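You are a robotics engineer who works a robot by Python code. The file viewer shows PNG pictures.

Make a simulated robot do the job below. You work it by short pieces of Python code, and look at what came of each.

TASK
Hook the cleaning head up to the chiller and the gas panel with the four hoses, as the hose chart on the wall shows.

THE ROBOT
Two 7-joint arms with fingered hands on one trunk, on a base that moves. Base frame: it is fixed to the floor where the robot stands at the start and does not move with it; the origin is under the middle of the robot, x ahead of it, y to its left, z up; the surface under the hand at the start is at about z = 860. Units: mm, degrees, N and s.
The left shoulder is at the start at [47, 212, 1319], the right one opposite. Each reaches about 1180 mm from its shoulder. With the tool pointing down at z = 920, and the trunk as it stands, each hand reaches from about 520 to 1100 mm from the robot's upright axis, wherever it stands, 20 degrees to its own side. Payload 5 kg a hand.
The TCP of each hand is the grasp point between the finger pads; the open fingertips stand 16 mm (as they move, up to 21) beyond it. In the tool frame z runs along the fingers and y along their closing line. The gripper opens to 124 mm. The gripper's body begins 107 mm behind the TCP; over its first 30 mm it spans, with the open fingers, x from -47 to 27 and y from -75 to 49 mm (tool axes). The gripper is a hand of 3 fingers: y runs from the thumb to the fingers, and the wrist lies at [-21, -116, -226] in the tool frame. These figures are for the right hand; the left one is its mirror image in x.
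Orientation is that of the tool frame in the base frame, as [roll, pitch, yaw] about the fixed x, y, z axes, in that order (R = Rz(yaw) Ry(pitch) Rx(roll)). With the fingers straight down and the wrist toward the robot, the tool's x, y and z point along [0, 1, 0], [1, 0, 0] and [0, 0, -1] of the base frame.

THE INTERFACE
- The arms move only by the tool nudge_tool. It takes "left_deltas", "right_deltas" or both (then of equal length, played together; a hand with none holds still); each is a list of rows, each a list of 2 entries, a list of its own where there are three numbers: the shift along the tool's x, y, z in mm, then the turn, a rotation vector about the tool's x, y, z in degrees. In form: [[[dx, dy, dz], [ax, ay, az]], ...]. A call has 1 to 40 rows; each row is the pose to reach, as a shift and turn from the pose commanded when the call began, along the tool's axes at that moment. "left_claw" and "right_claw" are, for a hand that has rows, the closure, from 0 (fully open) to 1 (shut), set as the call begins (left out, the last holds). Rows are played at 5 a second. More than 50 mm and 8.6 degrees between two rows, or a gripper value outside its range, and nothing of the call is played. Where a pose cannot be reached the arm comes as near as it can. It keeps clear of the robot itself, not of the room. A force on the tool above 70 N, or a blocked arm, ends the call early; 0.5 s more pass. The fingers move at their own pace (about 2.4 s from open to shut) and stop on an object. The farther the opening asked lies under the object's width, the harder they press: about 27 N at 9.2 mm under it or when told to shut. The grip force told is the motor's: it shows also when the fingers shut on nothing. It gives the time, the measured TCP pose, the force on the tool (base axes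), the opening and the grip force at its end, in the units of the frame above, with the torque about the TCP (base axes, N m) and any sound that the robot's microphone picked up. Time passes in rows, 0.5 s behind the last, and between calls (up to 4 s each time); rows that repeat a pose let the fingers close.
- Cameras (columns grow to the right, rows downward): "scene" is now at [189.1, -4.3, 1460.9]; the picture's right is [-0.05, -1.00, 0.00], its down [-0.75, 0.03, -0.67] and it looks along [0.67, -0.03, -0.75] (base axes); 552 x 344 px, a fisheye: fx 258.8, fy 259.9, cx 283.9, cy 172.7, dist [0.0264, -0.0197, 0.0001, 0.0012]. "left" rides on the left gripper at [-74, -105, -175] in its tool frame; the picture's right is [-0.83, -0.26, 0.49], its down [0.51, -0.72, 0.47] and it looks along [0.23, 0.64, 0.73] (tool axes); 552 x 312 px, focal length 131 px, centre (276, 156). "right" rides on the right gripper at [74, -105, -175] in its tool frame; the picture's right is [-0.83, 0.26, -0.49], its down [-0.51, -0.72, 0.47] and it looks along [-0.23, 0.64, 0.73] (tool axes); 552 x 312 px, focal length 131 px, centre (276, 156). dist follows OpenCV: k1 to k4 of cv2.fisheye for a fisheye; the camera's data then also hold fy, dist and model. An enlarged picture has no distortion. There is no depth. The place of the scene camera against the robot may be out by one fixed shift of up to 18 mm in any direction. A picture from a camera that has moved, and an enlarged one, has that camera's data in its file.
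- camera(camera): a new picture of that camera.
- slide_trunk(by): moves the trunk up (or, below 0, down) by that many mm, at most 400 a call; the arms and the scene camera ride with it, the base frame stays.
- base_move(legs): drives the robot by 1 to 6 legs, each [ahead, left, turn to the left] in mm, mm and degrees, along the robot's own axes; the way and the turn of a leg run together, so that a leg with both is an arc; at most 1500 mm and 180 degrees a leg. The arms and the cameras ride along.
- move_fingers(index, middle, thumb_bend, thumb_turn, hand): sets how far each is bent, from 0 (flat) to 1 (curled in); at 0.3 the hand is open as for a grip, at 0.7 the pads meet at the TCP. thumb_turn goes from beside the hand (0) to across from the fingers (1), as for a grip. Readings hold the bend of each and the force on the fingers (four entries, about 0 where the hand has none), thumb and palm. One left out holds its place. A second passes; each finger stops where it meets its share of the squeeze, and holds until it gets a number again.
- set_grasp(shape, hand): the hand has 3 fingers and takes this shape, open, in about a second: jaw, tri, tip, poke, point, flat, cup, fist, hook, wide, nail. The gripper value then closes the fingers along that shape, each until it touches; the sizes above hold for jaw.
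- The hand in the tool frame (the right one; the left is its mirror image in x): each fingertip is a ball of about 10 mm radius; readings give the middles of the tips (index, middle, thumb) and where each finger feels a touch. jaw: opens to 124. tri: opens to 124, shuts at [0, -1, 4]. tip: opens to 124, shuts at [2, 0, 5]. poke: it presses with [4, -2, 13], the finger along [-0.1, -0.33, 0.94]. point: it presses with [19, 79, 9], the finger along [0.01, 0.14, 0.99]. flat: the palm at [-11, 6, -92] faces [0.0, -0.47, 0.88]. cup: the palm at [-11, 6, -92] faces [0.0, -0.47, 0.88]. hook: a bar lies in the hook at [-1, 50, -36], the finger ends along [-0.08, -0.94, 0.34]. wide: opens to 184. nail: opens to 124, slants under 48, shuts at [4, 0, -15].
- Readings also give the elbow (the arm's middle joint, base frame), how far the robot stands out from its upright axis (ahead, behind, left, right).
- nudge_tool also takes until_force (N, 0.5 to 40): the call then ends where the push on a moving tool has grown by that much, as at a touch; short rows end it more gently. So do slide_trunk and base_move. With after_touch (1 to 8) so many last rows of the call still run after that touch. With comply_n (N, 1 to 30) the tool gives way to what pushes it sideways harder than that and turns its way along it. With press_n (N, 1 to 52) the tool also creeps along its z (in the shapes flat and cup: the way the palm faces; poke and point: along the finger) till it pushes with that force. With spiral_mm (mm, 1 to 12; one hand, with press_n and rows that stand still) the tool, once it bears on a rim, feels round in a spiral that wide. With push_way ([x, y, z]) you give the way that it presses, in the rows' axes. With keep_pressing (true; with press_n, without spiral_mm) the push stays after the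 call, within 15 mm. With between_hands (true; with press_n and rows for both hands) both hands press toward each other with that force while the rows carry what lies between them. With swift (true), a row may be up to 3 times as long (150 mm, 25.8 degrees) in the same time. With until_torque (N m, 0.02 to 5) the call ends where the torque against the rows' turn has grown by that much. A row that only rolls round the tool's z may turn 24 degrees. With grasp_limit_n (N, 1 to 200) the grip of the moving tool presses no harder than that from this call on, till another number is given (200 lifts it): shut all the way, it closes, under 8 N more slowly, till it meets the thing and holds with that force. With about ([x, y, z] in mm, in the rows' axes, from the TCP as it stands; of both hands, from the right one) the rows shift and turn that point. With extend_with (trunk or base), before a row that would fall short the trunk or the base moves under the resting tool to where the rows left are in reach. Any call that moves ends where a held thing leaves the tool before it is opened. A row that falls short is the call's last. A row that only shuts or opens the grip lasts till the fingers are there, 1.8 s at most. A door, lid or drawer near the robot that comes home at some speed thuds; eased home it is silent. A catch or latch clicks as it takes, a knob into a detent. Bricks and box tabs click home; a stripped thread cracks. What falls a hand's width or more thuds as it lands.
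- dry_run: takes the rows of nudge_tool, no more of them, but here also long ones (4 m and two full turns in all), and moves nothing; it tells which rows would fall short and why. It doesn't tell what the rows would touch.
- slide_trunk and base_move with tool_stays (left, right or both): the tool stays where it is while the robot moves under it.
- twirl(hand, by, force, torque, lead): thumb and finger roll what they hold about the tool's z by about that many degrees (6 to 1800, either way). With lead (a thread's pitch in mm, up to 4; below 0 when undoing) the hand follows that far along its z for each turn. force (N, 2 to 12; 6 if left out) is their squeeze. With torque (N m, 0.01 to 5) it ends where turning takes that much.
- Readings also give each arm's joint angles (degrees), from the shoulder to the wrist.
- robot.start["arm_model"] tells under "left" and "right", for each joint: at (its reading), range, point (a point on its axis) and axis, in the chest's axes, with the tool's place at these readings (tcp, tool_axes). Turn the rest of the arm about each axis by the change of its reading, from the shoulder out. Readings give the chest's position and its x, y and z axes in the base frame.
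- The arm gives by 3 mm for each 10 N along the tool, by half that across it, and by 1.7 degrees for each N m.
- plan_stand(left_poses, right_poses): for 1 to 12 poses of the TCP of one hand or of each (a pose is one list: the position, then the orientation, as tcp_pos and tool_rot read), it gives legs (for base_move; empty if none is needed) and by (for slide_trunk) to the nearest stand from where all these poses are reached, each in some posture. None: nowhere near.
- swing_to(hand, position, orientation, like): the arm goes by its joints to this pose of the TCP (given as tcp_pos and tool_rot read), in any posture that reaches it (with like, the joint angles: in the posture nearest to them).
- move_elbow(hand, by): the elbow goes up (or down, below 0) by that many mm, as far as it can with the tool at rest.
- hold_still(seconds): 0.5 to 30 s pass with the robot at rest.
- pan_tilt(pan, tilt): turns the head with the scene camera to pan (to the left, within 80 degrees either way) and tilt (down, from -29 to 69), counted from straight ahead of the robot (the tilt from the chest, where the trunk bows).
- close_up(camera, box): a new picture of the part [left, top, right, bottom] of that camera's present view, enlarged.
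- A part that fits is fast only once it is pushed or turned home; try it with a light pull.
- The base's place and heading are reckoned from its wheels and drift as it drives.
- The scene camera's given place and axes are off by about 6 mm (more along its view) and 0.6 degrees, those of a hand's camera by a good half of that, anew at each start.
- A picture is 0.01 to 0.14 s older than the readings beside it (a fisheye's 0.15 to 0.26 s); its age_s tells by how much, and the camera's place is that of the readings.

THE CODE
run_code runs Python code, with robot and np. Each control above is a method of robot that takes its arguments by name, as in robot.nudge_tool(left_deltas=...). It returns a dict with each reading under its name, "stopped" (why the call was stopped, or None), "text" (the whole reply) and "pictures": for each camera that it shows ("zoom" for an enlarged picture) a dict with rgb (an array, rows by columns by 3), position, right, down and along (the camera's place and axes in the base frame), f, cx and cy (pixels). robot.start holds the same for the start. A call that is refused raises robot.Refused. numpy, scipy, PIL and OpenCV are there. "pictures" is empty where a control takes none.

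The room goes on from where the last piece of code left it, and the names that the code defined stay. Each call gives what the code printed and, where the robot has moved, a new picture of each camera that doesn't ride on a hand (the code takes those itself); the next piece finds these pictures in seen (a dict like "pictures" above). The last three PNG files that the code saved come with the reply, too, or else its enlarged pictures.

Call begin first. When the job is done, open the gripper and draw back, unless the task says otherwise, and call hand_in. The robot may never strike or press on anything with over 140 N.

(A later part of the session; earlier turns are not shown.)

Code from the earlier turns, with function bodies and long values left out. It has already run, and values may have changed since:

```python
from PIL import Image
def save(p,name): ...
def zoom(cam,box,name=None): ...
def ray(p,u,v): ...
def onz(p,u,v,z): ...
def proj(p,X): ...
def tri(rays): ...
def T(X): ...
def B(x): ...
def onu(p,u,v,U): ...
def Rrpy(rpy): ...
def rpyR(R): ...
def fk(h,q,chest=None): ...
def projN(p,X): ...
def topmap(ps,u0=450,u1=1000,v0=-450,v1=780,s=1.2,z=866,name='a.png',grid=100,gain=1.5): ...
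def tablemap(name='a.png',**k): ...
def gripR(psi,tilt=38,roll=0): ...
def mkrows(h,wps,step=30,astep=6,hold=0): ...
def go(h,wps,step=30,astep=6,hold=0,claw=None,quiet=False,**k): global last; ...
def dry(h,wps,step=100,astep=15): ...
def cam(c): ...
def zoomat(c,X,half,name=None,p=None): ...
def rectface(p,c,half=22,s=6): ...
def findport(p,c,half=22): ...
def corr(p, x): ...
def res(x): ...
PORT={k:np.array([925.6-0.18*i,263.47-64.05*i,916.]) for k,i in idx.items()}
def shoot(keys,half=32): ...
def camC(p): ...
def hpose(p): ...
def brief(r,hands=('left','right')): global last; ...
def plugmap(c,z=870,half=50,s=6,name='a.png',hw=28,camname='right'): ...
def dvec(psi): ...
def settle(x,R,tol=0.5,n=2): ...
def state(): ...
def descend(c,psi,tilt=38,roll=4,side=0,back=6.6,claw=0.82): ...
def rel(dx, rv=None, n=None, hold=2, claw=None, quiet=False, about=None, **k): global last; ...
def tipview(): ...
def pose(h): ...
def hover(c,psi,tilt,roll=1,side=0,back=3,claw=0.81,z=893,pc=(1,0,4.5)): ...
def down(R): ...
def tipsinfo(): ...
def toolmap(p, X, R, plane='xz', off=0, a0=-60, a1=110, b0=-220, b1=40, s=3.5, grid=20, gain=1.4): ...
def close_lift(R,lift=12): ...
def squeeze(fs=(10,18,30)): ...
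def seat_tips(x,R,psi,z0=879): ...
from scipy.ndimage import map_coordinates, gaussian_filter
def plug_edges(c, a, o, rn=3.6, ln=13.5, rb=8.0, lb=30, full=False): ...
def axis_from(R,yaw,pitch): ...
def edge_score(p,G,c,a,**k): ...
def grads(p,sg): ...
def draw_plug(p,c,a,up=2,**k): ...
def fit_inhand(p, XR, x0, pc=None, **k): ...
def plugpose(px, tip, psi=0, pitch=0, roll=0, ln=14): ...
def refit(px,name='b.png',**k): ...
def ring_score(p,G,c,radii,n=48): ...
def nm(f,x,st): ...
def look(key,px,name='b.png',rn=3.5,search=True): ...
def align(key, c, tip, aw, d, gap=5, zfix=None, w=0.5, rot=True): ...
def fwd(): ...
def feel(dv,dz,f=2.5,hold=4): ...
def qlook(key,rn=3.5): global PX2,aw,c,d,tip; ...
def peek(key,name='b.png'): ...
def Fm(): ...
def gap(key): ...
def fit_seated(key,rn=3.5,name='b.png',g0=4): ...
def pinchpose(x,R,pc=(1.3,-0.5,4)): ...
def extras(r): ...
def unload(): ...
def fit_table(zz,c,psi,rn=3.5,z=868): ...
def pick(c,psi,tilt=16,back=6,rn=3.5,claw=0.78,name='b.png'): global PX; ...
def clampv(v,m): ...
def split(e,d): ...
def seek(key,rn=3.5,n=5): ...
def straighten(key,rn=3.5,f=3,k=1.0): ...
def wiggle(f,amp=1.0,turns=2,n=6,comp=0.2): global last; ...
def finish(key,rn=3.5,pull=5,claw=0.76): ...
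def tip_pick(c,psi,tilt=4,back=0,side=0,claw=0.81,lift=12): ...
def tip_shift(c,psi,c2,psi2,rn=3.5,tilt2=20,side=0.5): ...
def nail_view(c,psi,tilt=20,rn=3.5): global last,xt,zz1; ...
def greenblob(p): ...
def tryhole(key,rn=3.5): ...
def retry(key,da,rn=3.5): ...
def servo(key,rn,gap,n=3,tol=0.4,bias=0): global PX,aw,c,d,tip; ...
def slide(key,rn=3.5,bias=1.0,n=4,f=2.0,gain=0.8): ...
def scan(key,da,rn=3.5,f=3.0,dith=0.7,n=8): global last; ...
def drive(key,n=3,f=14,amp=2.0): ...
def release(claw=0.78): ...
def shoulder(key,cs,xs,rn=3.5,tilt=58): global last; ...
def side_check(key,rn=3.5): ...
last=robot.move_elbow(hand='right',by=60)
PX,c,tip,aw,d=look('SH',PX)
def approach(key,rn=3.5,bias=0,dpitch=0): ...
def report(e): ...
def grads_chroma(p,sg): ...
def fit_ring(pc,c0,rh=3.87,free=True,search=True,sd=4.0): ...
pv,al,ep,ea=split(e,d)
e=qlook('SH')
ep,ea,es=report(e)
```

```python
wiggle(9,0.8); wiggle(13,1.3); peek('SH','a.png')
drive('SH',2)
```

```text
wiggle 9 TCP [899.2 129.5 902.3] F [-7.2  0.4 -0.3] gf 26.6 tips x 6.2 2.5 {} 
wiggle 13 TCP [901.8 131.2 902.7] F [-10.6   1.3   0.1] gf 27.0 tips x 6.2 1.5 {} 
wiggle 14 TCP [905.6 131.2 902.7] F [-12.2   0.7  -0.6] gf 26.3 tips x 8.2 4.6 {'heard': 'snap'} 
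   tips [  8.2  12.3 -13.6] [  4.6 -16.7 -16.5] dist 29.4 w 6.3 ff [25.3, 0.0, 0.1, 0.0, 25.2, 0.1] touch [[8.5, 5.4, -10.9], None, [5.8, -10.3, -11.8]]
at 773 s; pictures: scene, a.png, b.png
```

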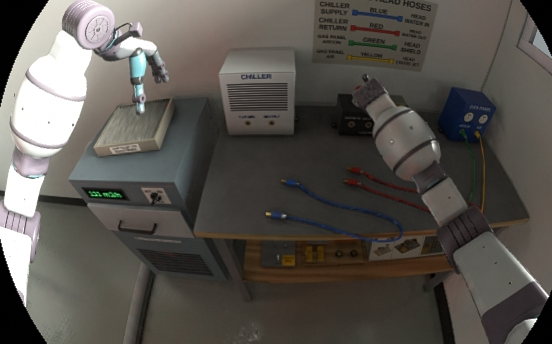

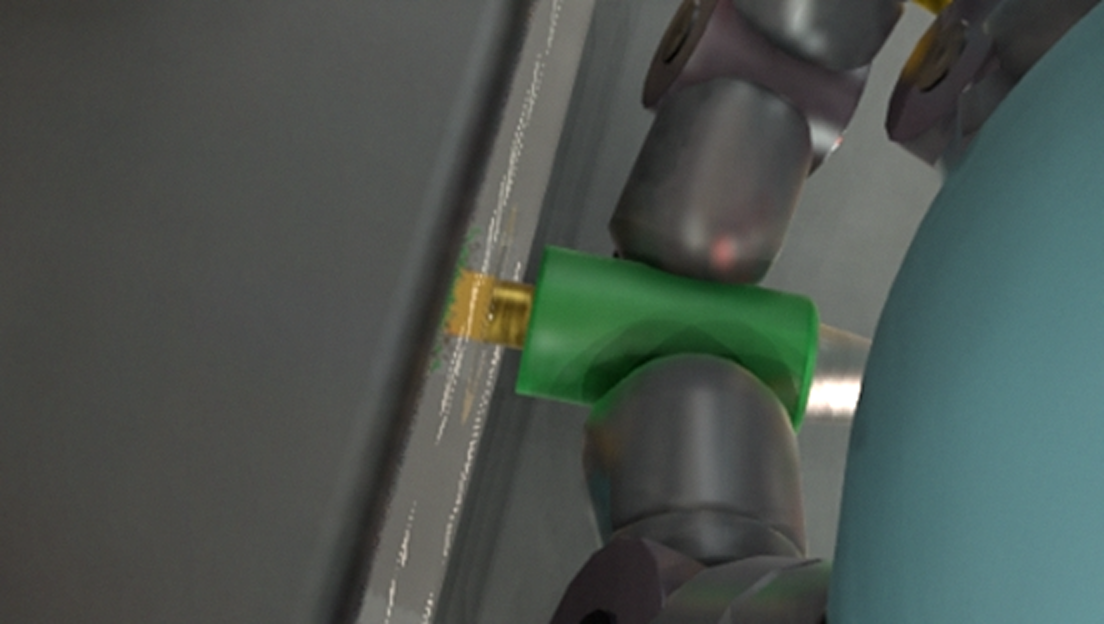

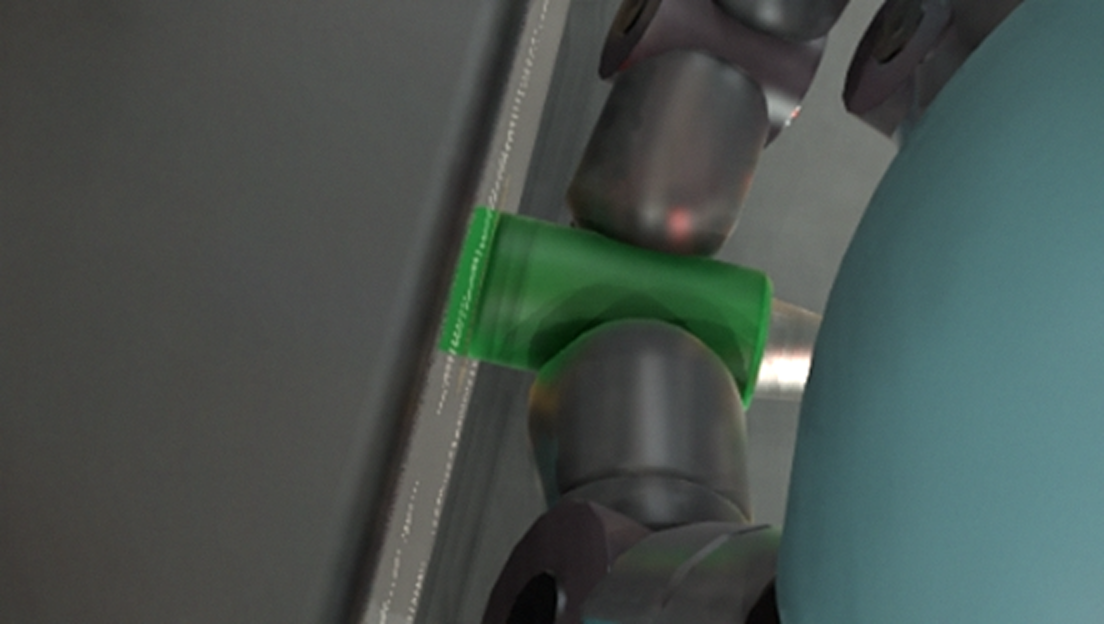

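```python
finish('SH',claw=0.79)
go('right',[([800,-20,1020],gripR(25,20))],hold=2,quiet=True)
ps=tablemap()
```

```text
wiggle 13 TCP [905.7 131.4 902.5] F [-12.5   1.   -0.6] gf 27.5 tips x 8.2 4.6 {} 
unloaded [-1.   1.7  0.4]
pull: F [ 4.2  1.8 -0.6] moved -1.0 {}
unloaded [1.3 1.  0. ]
SH port [923.2 134.3 915. ] gap,yaw,pitch [-0.4 -0.3  2.8] 3.33
at 787 s; pictures: scene, b.png, a.png
```

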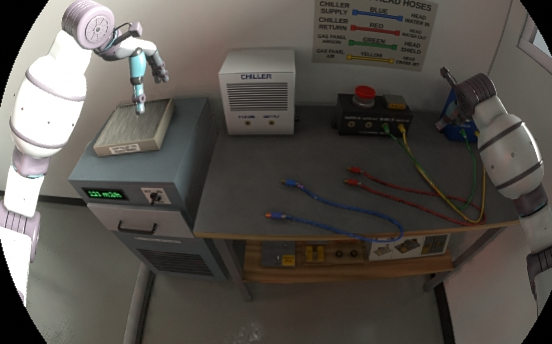

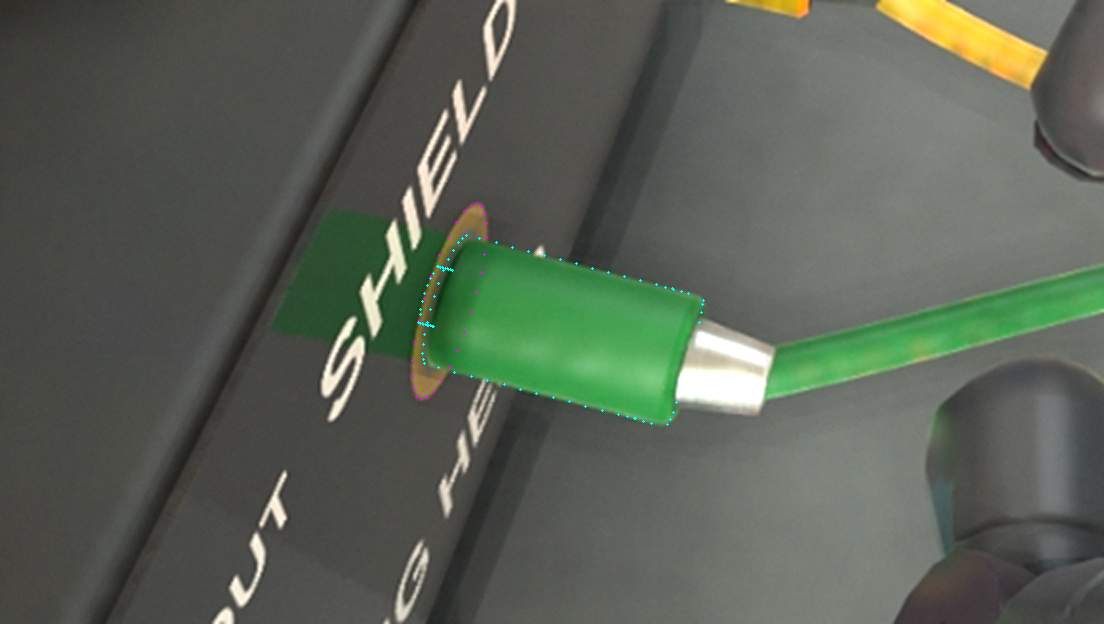

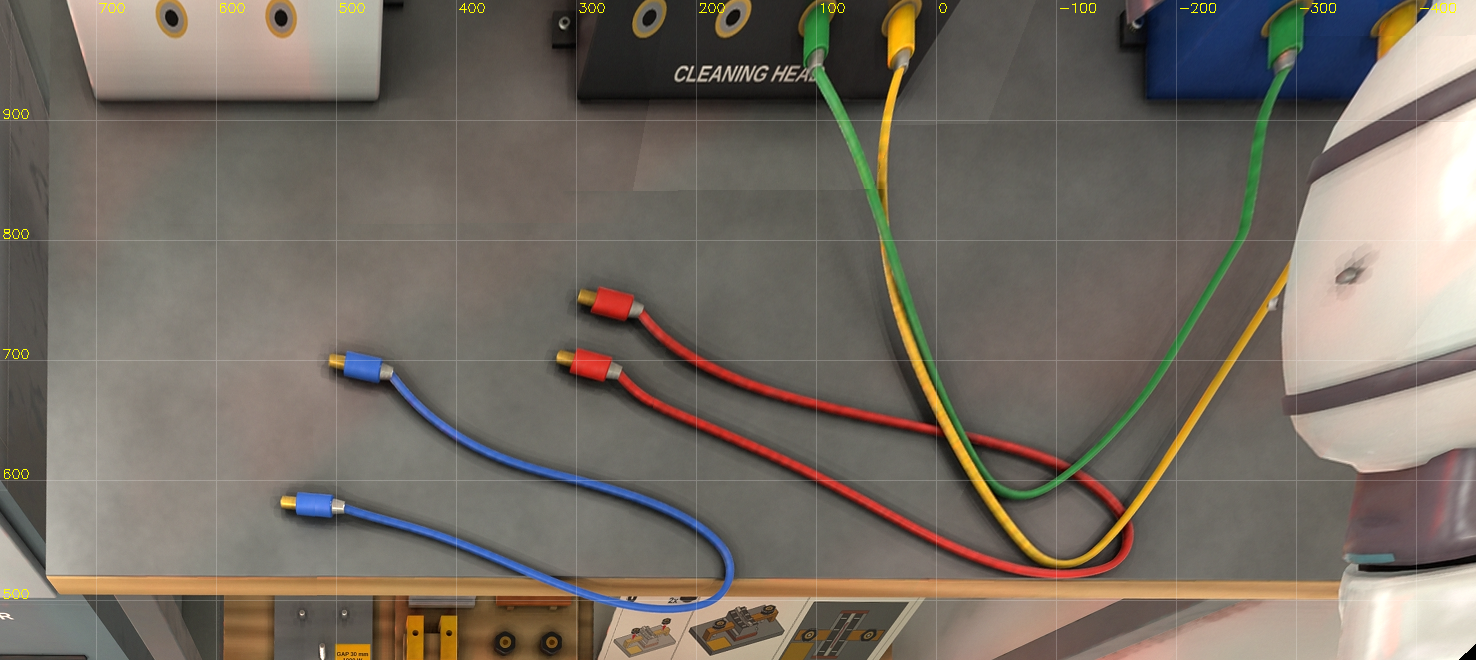

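```python
last=robot.set_grasp(shape='tip',hand='right')
go('right',[([770,150,990],gripR(60,6)),([755,220,925],gripR(72,4))],hold=4,claw=0.81)
m1,zz1=plugmap([735,280],z=868,name='b.png',half=60,s=5,hw=36)
xt,im=fit_table(zz1,[749.7,273.5],76,rn=4.5); assert np.linalg.norm(xt[:2]-[749.7,273.5])<6
tip_shift(xt[:2],xt[2],[800,265],62,side=0)
nail_view([800,265],62,tilt=21,rn=4.5)
```

```text
t 790.9 stopped None base [  9. 495.] out [801.0, 260.0, 661.0, 635.0]
  right T [751.8 214.7 922.7] F(T) [ 0.1  0.2 -0. ] tq [0.01, 0.01, 0.01] w 23.1 gf 0.1 elbow [ 284.  -41. 1046.] q [ 54  46 -38 108  28 -82  58]
on table [747.2 272.4  75.4] 5.11
at [746.3 273.2 894.6] err [-0.4  2.1  1.6]
  seat [748.7 271.4 876.6] [2.1, 0.1, 0.0, 0.0, 0.4, 0.1] [[6.4, 22.8, 17.5], None, None]
  seat [746.7 271.8 877.3] [0.1, 0.0, 0.1, 0.0, 2.4, 0.0] [None, None, [5.1, -25.0, 17.5]]
  seat [746.6 273.4 875.9] [2.2, 0.0, 0.0, 0.0, 1.6, 0.0] [[5.7, 25.7, 16.3], None, [5.5, -28.5, 17.4]]
   tips [ 3.5 14.4  5.6] [  0.3 -15.6   4.6] dist 30.2 w 5.4 ff [8.8, 0.0, 0.0, 0.1, 5.3, 0.0] touch [[4.0, 12.3, 11.3], None, [0.1, -8.3, 7.4]]
   tips [ 3.5 14.4  5.6] [  0.3 -15.6   4.6] dist 30.2 w 5.4 ff [5.6, 0.1, 0.0, 0.0, 5.3, 0.0] touch [[1.4, 8.4, 8.1], None, [-0.2, -7.8, 7.0]]
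8.8   tips [ 3.5 14.4  5.6] [  0.  -15.    3.2] dist 29.7 w 6.7 ff [9.1, 0.0, 0.0, 0.0, 8.9, 0.1] touch [[1.6, 8.2, 8.1], None, [0.1, -6.8, 6.9]]
   tips [ 3.5 14.4  5.6] [  0.  -15.    3.2] dist 29.7 w 6.7 ff [9.1, 0.1, 0.0, 0.0, 8.9, 0.0] touch [[1.6, 8.1, 8.0], None, [1.4, -7.1, 6.8]]
STOPPED stopped in row 10 (right hand): the force on the tool changed by as much as was asked; the commanded pose now lies on the row's line, as far along as the tool got
t 815.5 stopped None base [  9. 495.] out [833.0, 260.0, 661.0, 613.0]
  right T [780.8 227.2 900.6] F(T) [ 0.   0.2 -0.2] tq [-0.01, -0.03, -0.01] w 26.5 gf 0.0 elbow [ 256.  -19. 1004.] q [ 46  42 -30 105  24 -73  73]
on table [802.3 263.4  59.5] 4.92
at 815 s; pictures: scene, b.png, a.png
```

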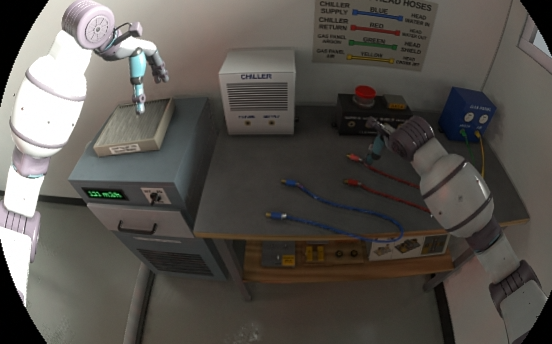

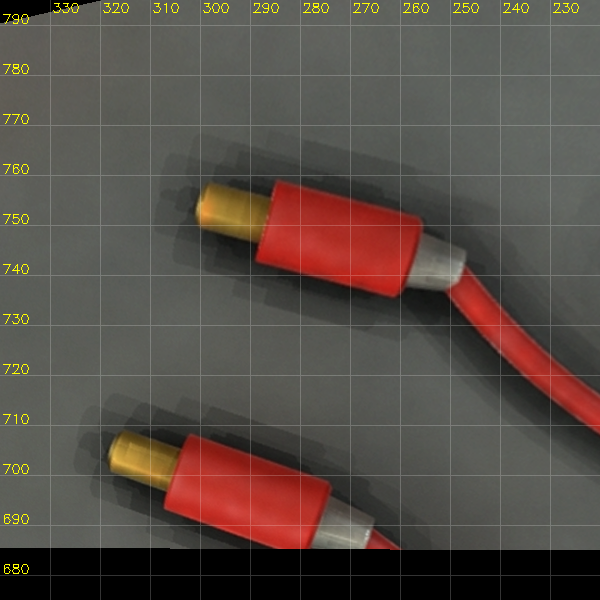

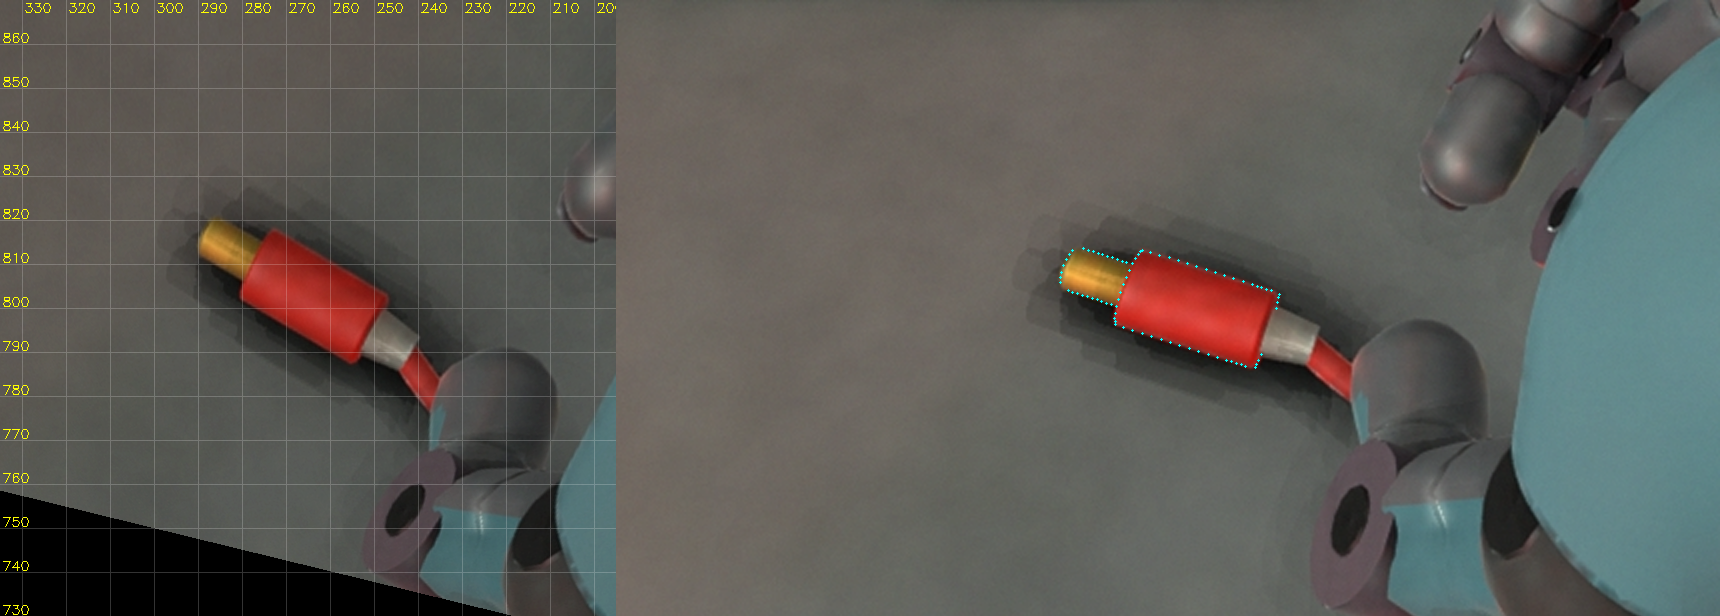

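```python
print(xt, PORT)
try:
    state()
except Exception as e: print(e)
```

```text
[802.3  263.42  59.5 ] {'WI': array([925.11, 261.8 , 914.99]), 'WO': array([924.81, 197.99, 914.99]), 'SH': array([923.49, 132.91, 914.59]), 'CJ': array([922.75,  70.69, 915.36]), 'AR': array([ 921.63, -221.02,  915.41]), 'AIR': array([ 920.8, -305.5,  915.4])}
TCP [780.8 226.6 900.5] tips [array([800.2, 213.3, 914.6]), array([760.8, 200.5, 948.9]), array([758.1, 237. , 917.2])] ff [0.0, 0.0, 0.1, 0.1, 0.0, 0.0] touch None
at 815 s; pictures: none, as the robot has not moved
```

```python
p=cam('scene'); Image.fromarray(p['rgb']).resize((1104,688),Image.LANCZOS).save('s.png')
p=cam('right'); Image.fromarray(p['rgb']).resize((1104,624),Image.LANCZOS).save('r.png')
tablemap()
```

```text
at 815 s; pictures: s.png, r.png, a.png
```

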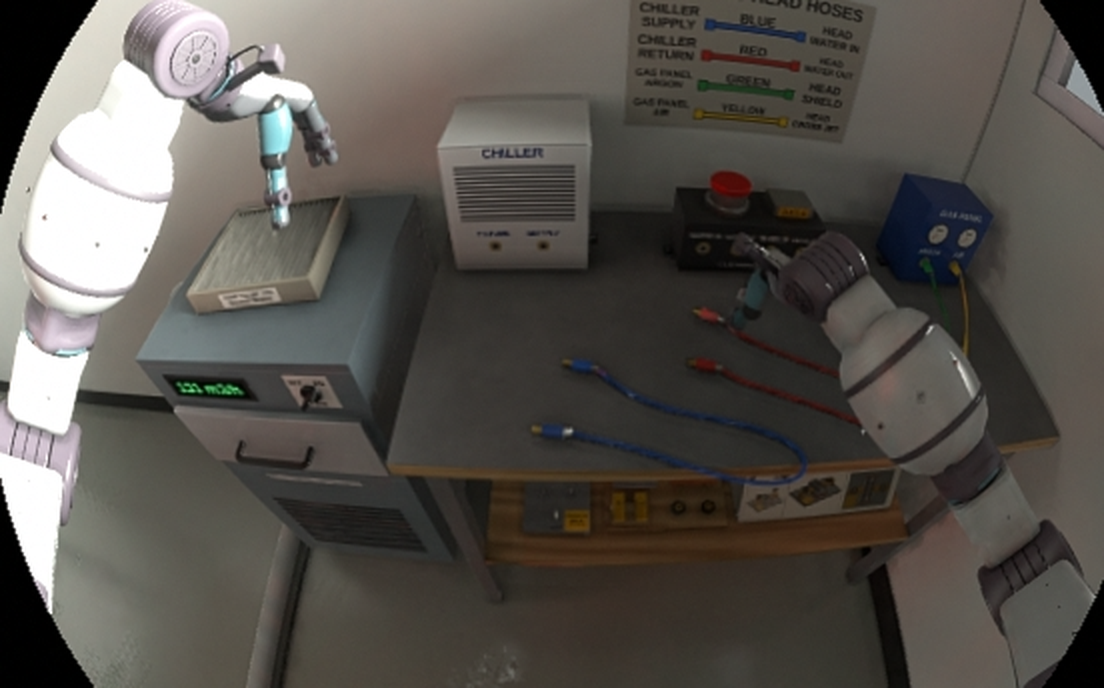

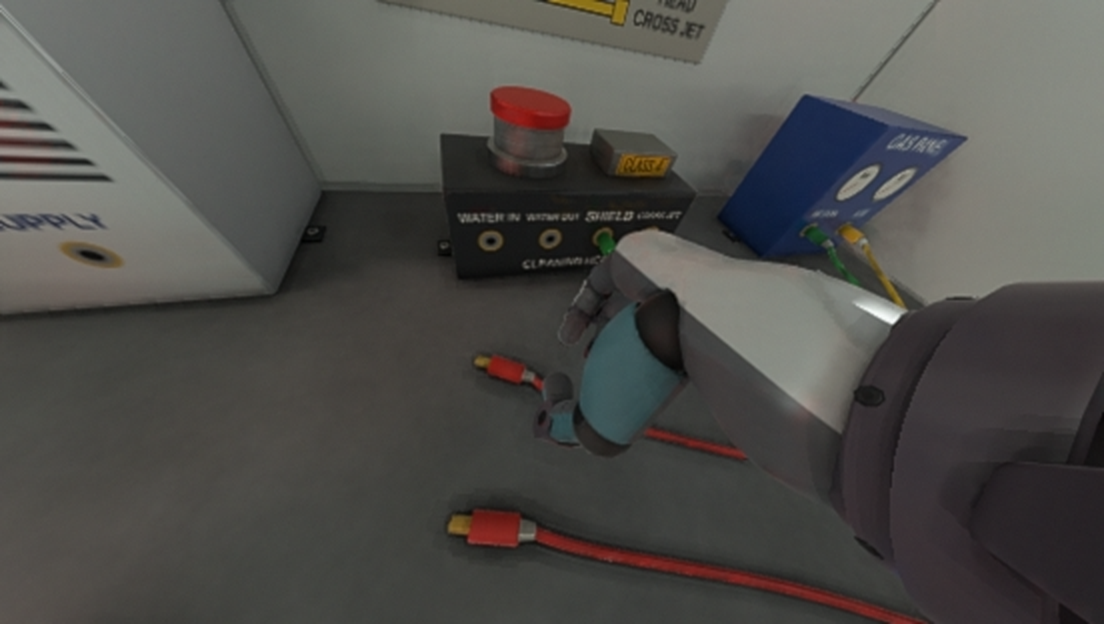

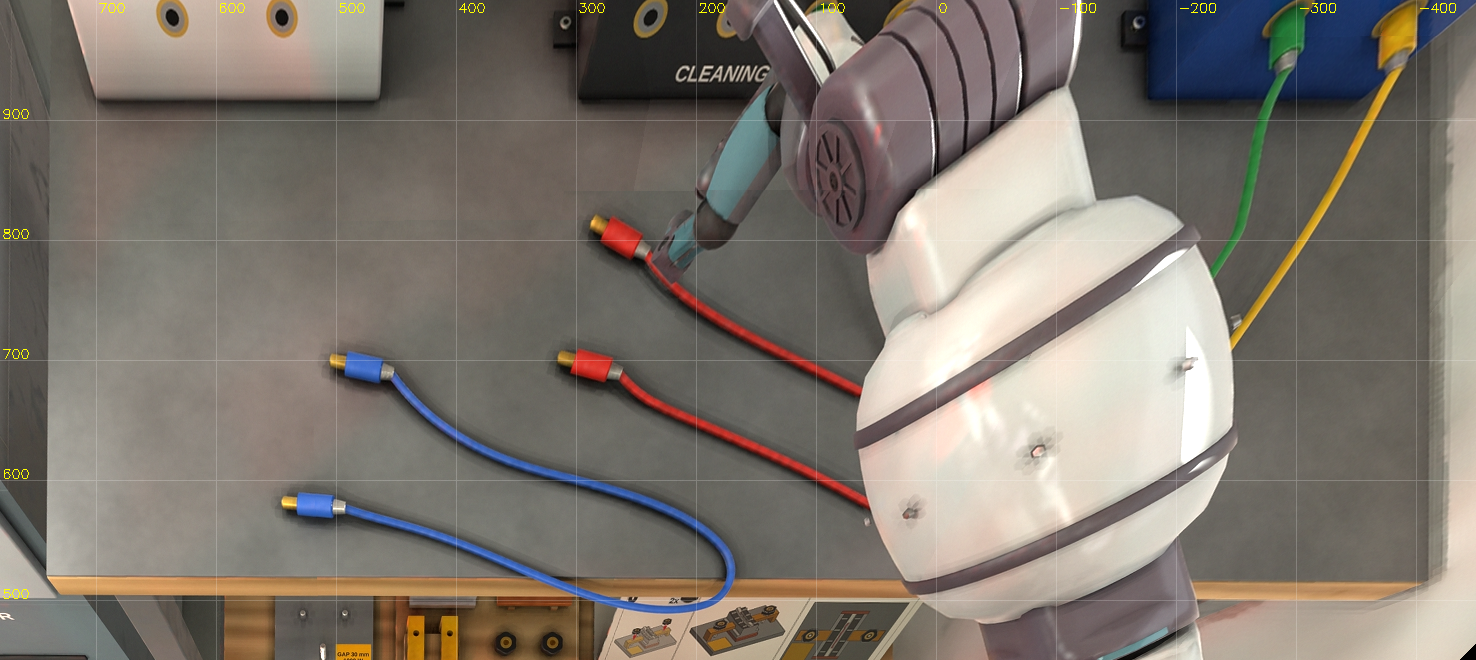

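```python
pick(xt[:2],xt[2],tilt=21,back=6,rn=4.5)
brief(last,('right',))
```

```text
at [799.8 258.7 876.3] err [-0.4 -1.2  1.3]
  seat [801.3 257.2 853.6] [2.4, 0.0, 0.1, 0.0, 0.8, 0.1] [[-1.9, 15.6, -7.4], None, [-3.4, -15.7, -5.8]]
   tips [  5.5  12.2 -15.5] [  3.  -18.6 -16.8] dist 30.9 w 9.7 ff [4.6, 0.0, 0.0, 0.1, 7.5, 0.0] touch [[5.0, 4.9, -13.7], None, [1.2, -11.1, -11.4]]
12 12.2   tips [  6.1  11.2 -14.1] [  3.  -18.6 -16.8] dist 30.1 w 7.9 ff [10.5, 0.0, 0.0, 0.0, 12.4, 0.1] touch [[4.5, 4.9, -14.3], None, [1.7, -10.9, -14.1]]
30 27.1   tips [  6.4  10.5 -15.3] [  2.8 -17.7 -17.6] dist 28.5 w 7.0 ff [25.1, 0.0, 0.1, 0.0, 28.0, 0.0] touch [[4.3, 4.4, -13.8], None, [2.9, -10.9, -12.6]]
12.4   tips [  6.1  10.9 -13.5] [  2.5 -17.  -16.2] dist 28.3 w 6.2 ff [12.6, 0.1, 0.1, 0.1, 11.9, 0.0] touch [[5.3, 5.8, -14.0], None, [3.3, -10.1, -13.8]]
in hand [23.8 -4.3 -1.3 -6.8 23. ] 3.57
t 826.1 stopped None base [  9. 495.] out [845.0, 260.0, 661.0, 576.0]
  right T [801.7 257.5 866.6] F(T) [ 0.2 -0.1 -0.4] tq [0.01, -0.04, -0.05] w 6.2 gf 12.4 elbow [278.  16. 983.] q [ 48  36 -33 100  19 -73  75]
  extra {'right_touch': [[5.3, 5.8, -14.0], None, [3.3, -10.1, -13.8]]}
at 826 s; pictures: scene, b.png
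```

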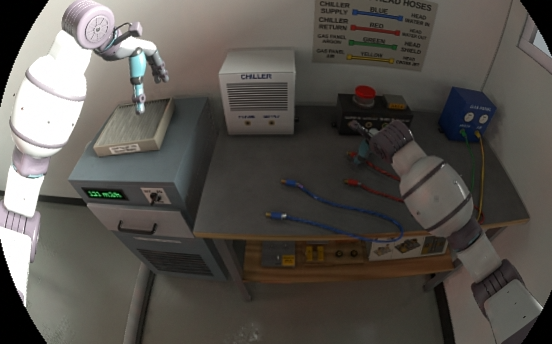

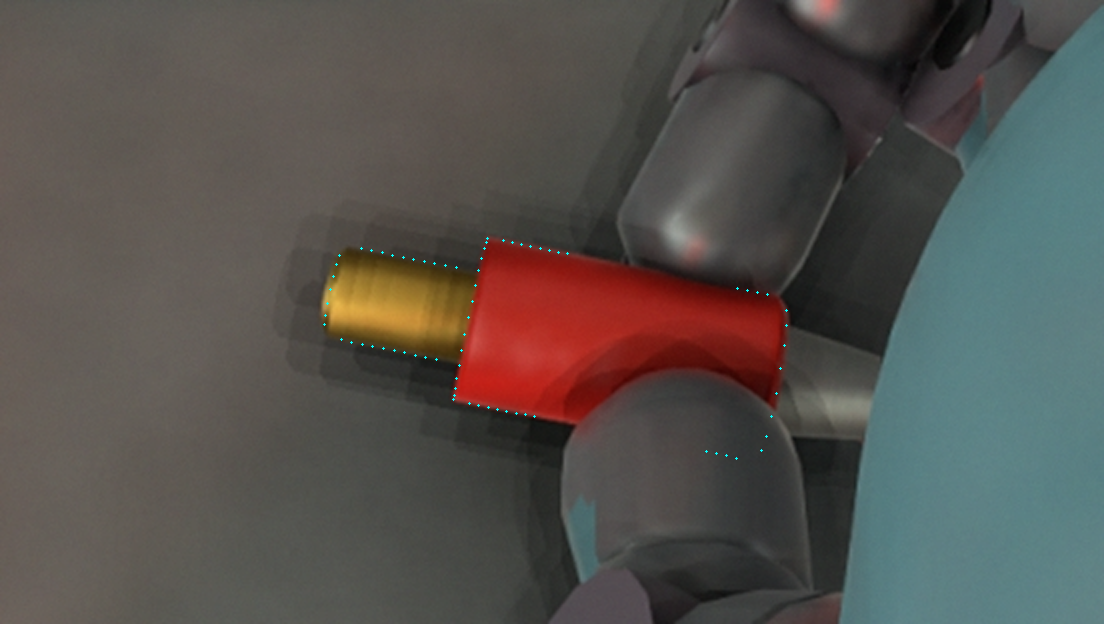

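```python
wps=[plugpose(PX,[828,262,900],42),plugpose(PX,[850,225,916],18),plugpose(PX,[872,200,917],3),plugpose(PX,[893,198,916],0)]
print(dry('right',wps))
```

```text
every row is in reach
right fingertips at the last pose, as now bent (base frame): [[868.0, -116.0, 921.0], [838.0, -86.0, 966.0], [877.0, -89.0, 922.0]]
{'stopped': None, 'text': 'every row is in reach\nright fingertips at the last pose, as now bent (base frame): [[868.0, -116.0, 921.0], [838.0, -86.0, 966.0], [877.0, -89.0, 922.0]]', 'every row is in reach': '', 'right fingertips at the last pose, as now bent (base frame)': [[868.0, -116.0, 921.0], [838.0, -86.0, 966.0], [877.0, -89.0, 922.0]], 'pictures': {}}
at 826 s; pictures: scene
```

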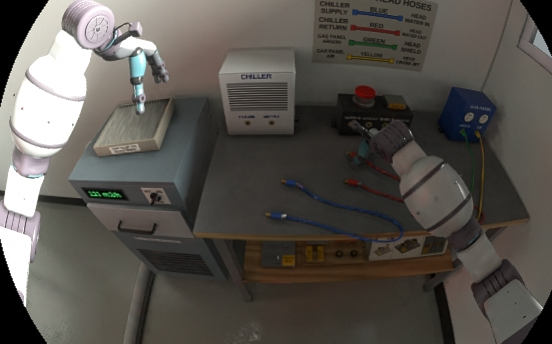

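```python
r=go('right',wps,step=12,astep=4,hold=3,until_force=10); tipsinfo()
PX,c,tip,aw,d=look('WO',PX,rn=4.5)
```

```text
t 831.3 stopped None base [  9. 495.] out [867.0, 260.0, 661.0, 437.0]
  right T [855.6 196.5 904.8] F(T) [-0.4 -0.3 -0.4] tq [-0.04, 0.01, 0.01] w 6.3 gf 12.2 elbow [369. 149. 982.] q [  58   18  -29   83  -12 -108  115]
  extra {'right_touch': [[5.5, 4.8, -12.7], None, [2.7, -10.0, -14.7]]}
   tips [  6.1  10.9 -13.5] [  3.3 -17.7 -16.7] dist 28.9 w 6.3 ff [12.5, 0.1, 0.0, 0.0, 11.3, 0.0] touch [[5.5, 4.8, -12.7], None, [2.7, -10.0, -14.7]]
in hand [24.  -2.7 -0.7 -3.  24.3] 4.14 | port [923.8 197.5 914.4] tip [891.9 196.5 914.8] port-tip [31.8  1.  -0.3] psi,pitch [-3.2 -1.4] view [ 0.25 -0.48 -0.84]
at 831 s; pictures: scene, b.png
```

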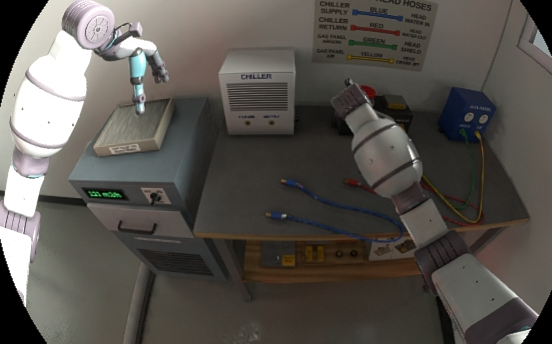

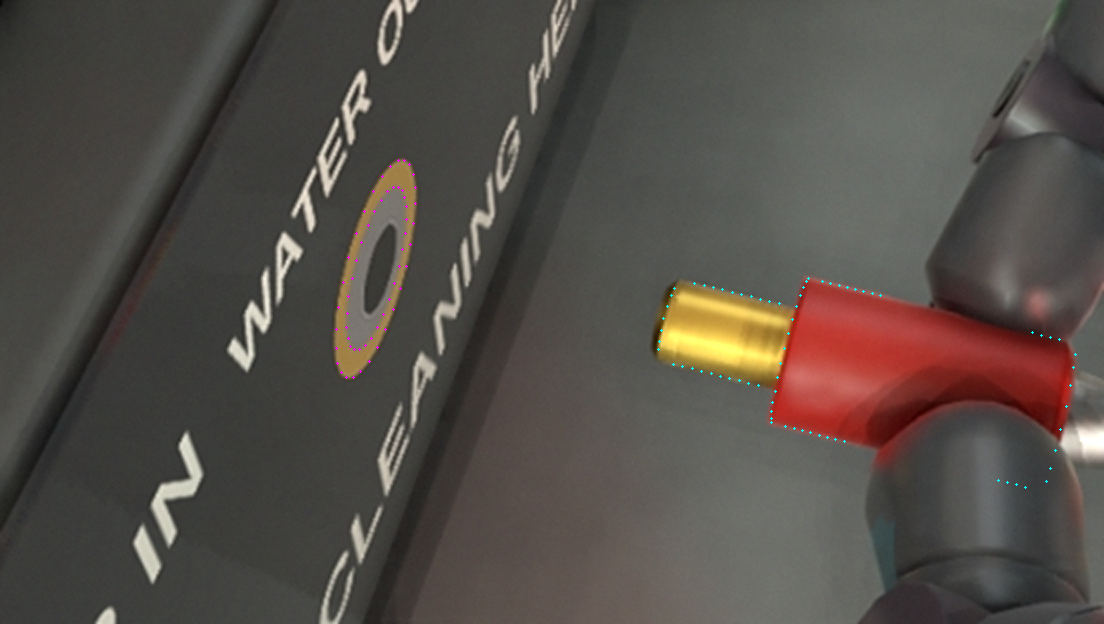

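```python
approach('WO',4.5,bias=2.3,dpitch=2.0)
e=tryhole('WO',4.5); print(e, split(e,d)[2:])
```

```text
in hand [23.7 -2.4 -0.1 -2.5 24.9] 4.15 | port [924.  197.1 914.3] tip [914.7 195.7 912.1] port-tip [9.3 1.4 2.2] psi,pitch [-1.6 -2.5] view [ 0.16 -0.49 -0.86]
in hand [23.9 -2.7 -0.6 -2.9 25.1] 3.98 | port [924.  196.5 913.7] tip [922.4 195.4 913.5] port-tip [1.7 1.1 0.3] psi,pitch [-1.2 -2.6] view [ 0.12 -0.49 -0.86]
in hand [23.7 -2.8 -0.7 -1.9 25.9] 4.0 | port [924.2 197.1 913.8] tip [922.3 196.8 910.9] port-tip [1.9 0.3 2.9] psi,pitch [-2.  -3.5] view [ 0.12 -0.5  -0.86]
try: F [-1.2 -1.5 -0.7] TCP [890.  194.9 903.6]
in hand [25.1 -3.7 -2.3 -5.8 21.2] 3.55 | port [923.5 195.9 914. ] tip [926.4 196.9 915.8] port-tip [-2.9 -1.  -1.8] psi,pitch [1.5 1.2] view [ 0.11 -0.49 -0.86]
[-2.9  -1.01 -1.81] (np.float64(-0.01699895733071921), np.float64(2.069734591044721))
at 839 s; pictures: scene, b.png
```

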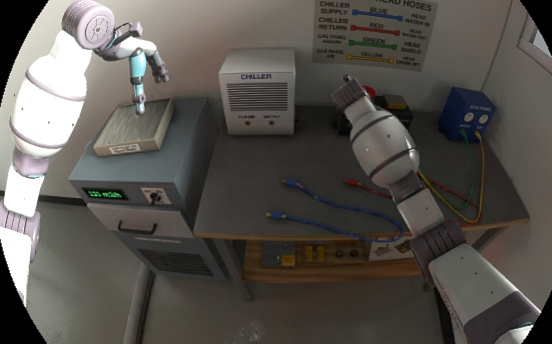

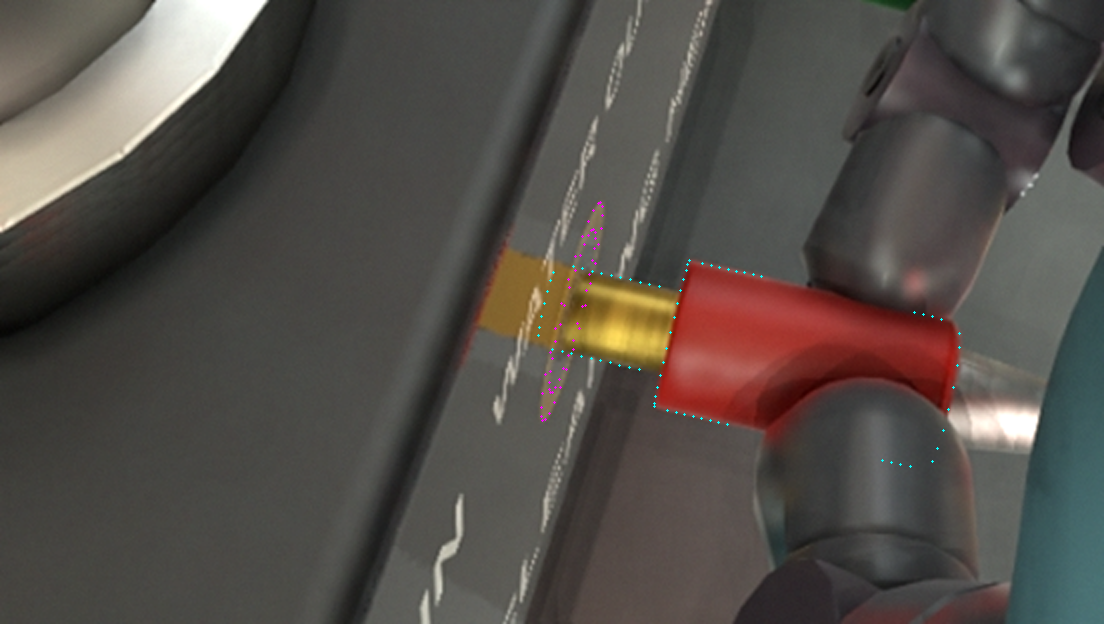

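```python
wiggle(6,0.6,turns=1); e=qlook('WO',4.5)
assert e[0]<-2
r=wiggle(9,0.8); r=wiggle(13,1.3)
if not extras(r): drive('WO',2)
else: peek('WO')
```

```text
wiggle 6 TCP [892.8 193.8 903.9] F [-4.4 -0.3  0.1] gf 27.0 tips x 5.5 3.4 {} 
in hand [23.  -2.9 -0.9 -3.7 25.3] 3.79 | port [923.2 195.6 913.7] tip [927.3 195.1 913. ] port-tip [-4.1  0.5  0.7] psi,pitch [-0.5 -2.8] view [ 0.1  -0.49 -0.87]
wiggle 9 TCP [897.5 193.7 903.7] F [-8.6 -0.  -0.7] gf 27.0 tips x 5.5 3.4 {} 
wiggle 13 TCP [898.3 194.2 903.6] F [-12.9  -0.    0. ] gf 27.2 tips x 5.5 3.4 {} 
wiggle 14 TCP [903.  195.3 904. ] F [-12.5   1.   -0.7] gf 27.1 tips x 5.5 2.9 {'heard': 'snap'} 
   tips [  5.5  10.2 -13.9] [  2.9 -17.  -17. ] dist 27.5 w 6.6 ff [24.9, 0.1, 0.0, 0.0, 25.5, 0.1] touch [[5.1, 5.1, -12.6], None, [5.0, -9.2, -10.5]]
at 853 s; pictures: scene, b.png
```

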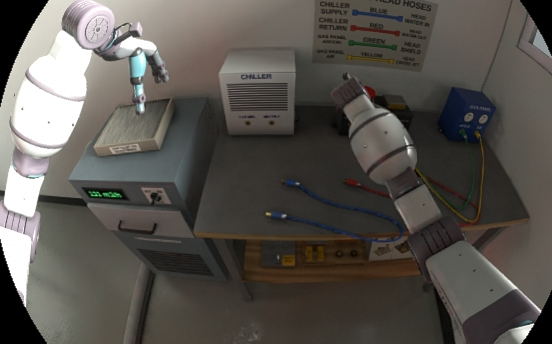

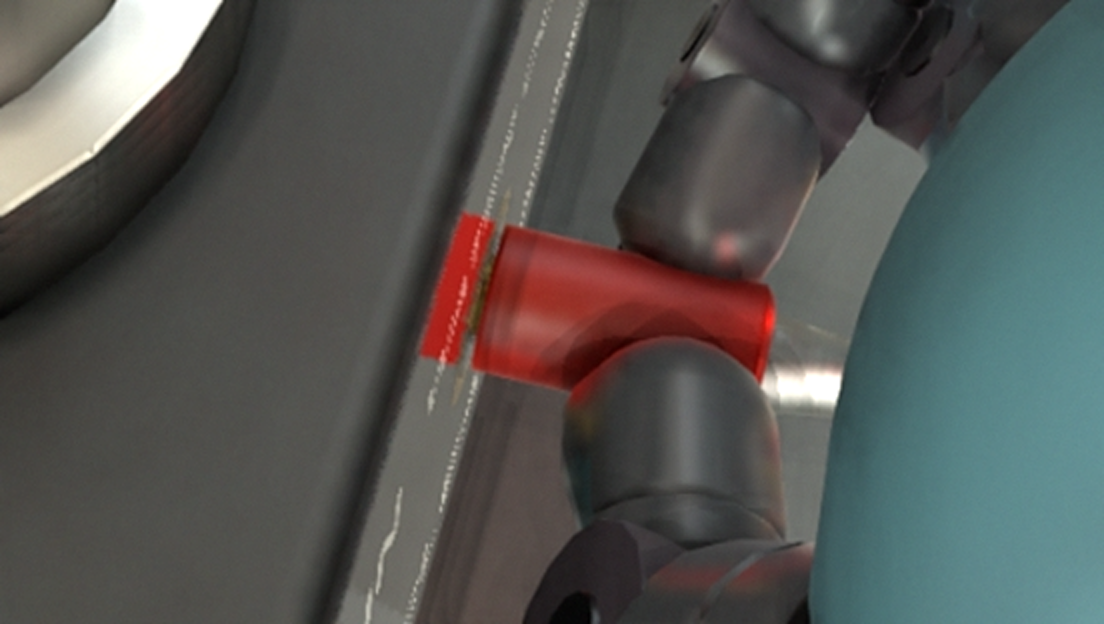

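```python
wiggle(14,1.5,turns=2,n=8); peek('WO','a.png')
cs,xs=finish('WO',4.5,claw=0.79)
```

```text
wiggle 14 TCP [903.4 195.4 903.5] F [-13.2   1.5   1.2] gf 26.7 tips x 5.5 2.9 {} 
wiggle 13 TCP [903.5 195.5 903.6] F [-13.    0.1  -0.7] gf 26.5 tips x 5.5 2.9 {} 
unloaded [0.4 2.2 0.5]
pull: F [4.1 1.3 0.1] moved -0.6 {}
unloaded [0.9 2.7 0.1]
WO port [924.9 197.4 915. ] gap,yaw,pitch [0.2 0.  1.4] 3.68
at 868 s; pictures: scene, a.png, b.png
```

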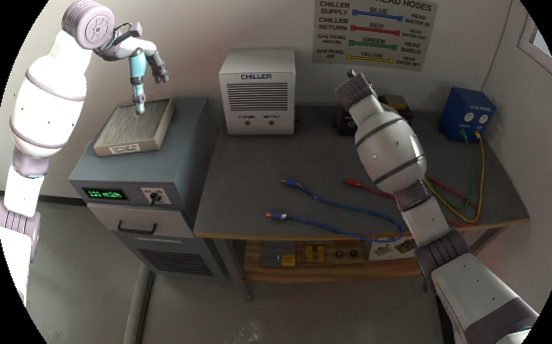

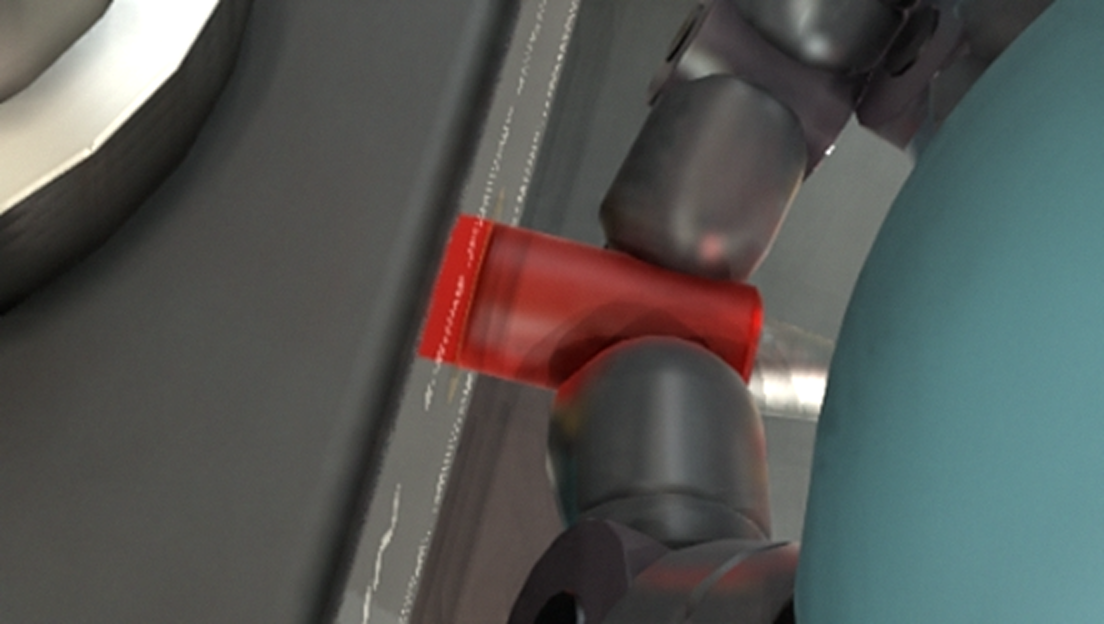

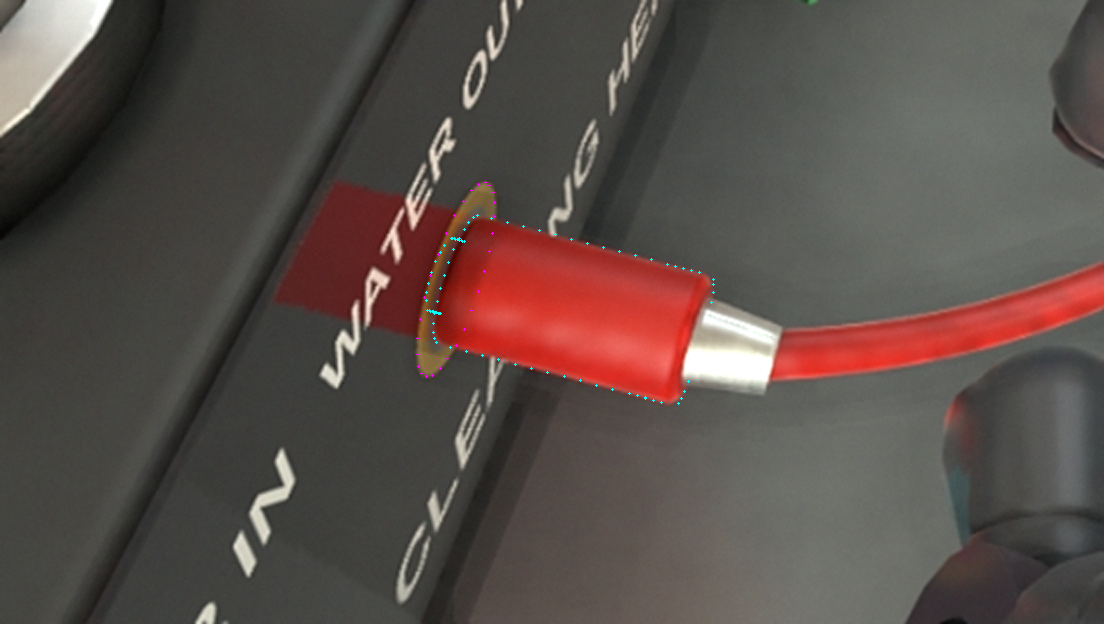

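```python
rel([-15,0,60],hold=1,quiet=True,until_force=8)
go('right',[(np.array([740,280,990.]),gripR(45,21))],hold=1)
r=robot.base_move(legs=[[0,80,0]]); last=r; brief(r,('right','left'))
tablemap()
```

```text
t 873.9 stopped None base [  9. 495.] out [801.0, 260.0, 661.0, 491.0]
  right T [740.  279.  990.6] F(T) [-0.5 -0.4  0.1] tq [0.0, 0.0, 0.04] w 27.8 gf 0.1 elbow [284.  94. 941.] q [  45   25  -20  117    6 -100   74]
t 875.9 stopped None base [ 10. 574.] out [801.0, 260.0, 661.0, 492.0]
  right T [740.  360.1 990.1] F(T) [-0.6 -0.   0.6] tq [0.02, 0.01, 0.02] w 27.8 gf 0.0 elbow [279. 173. 941.] q [  45   25  -20  117    6 -100   74]
  left T [ 714.9  899.1 1179.5] F(T) [-0.3 -1.5  0.5] tq [0.0, 0.0, 0.02] w 123.7 gf 0.1 elbow [ 325. 1139. 1135.] q [  69   49  -24  114   51 -100   34]
at 876 s; pictures: scene, a.png
```

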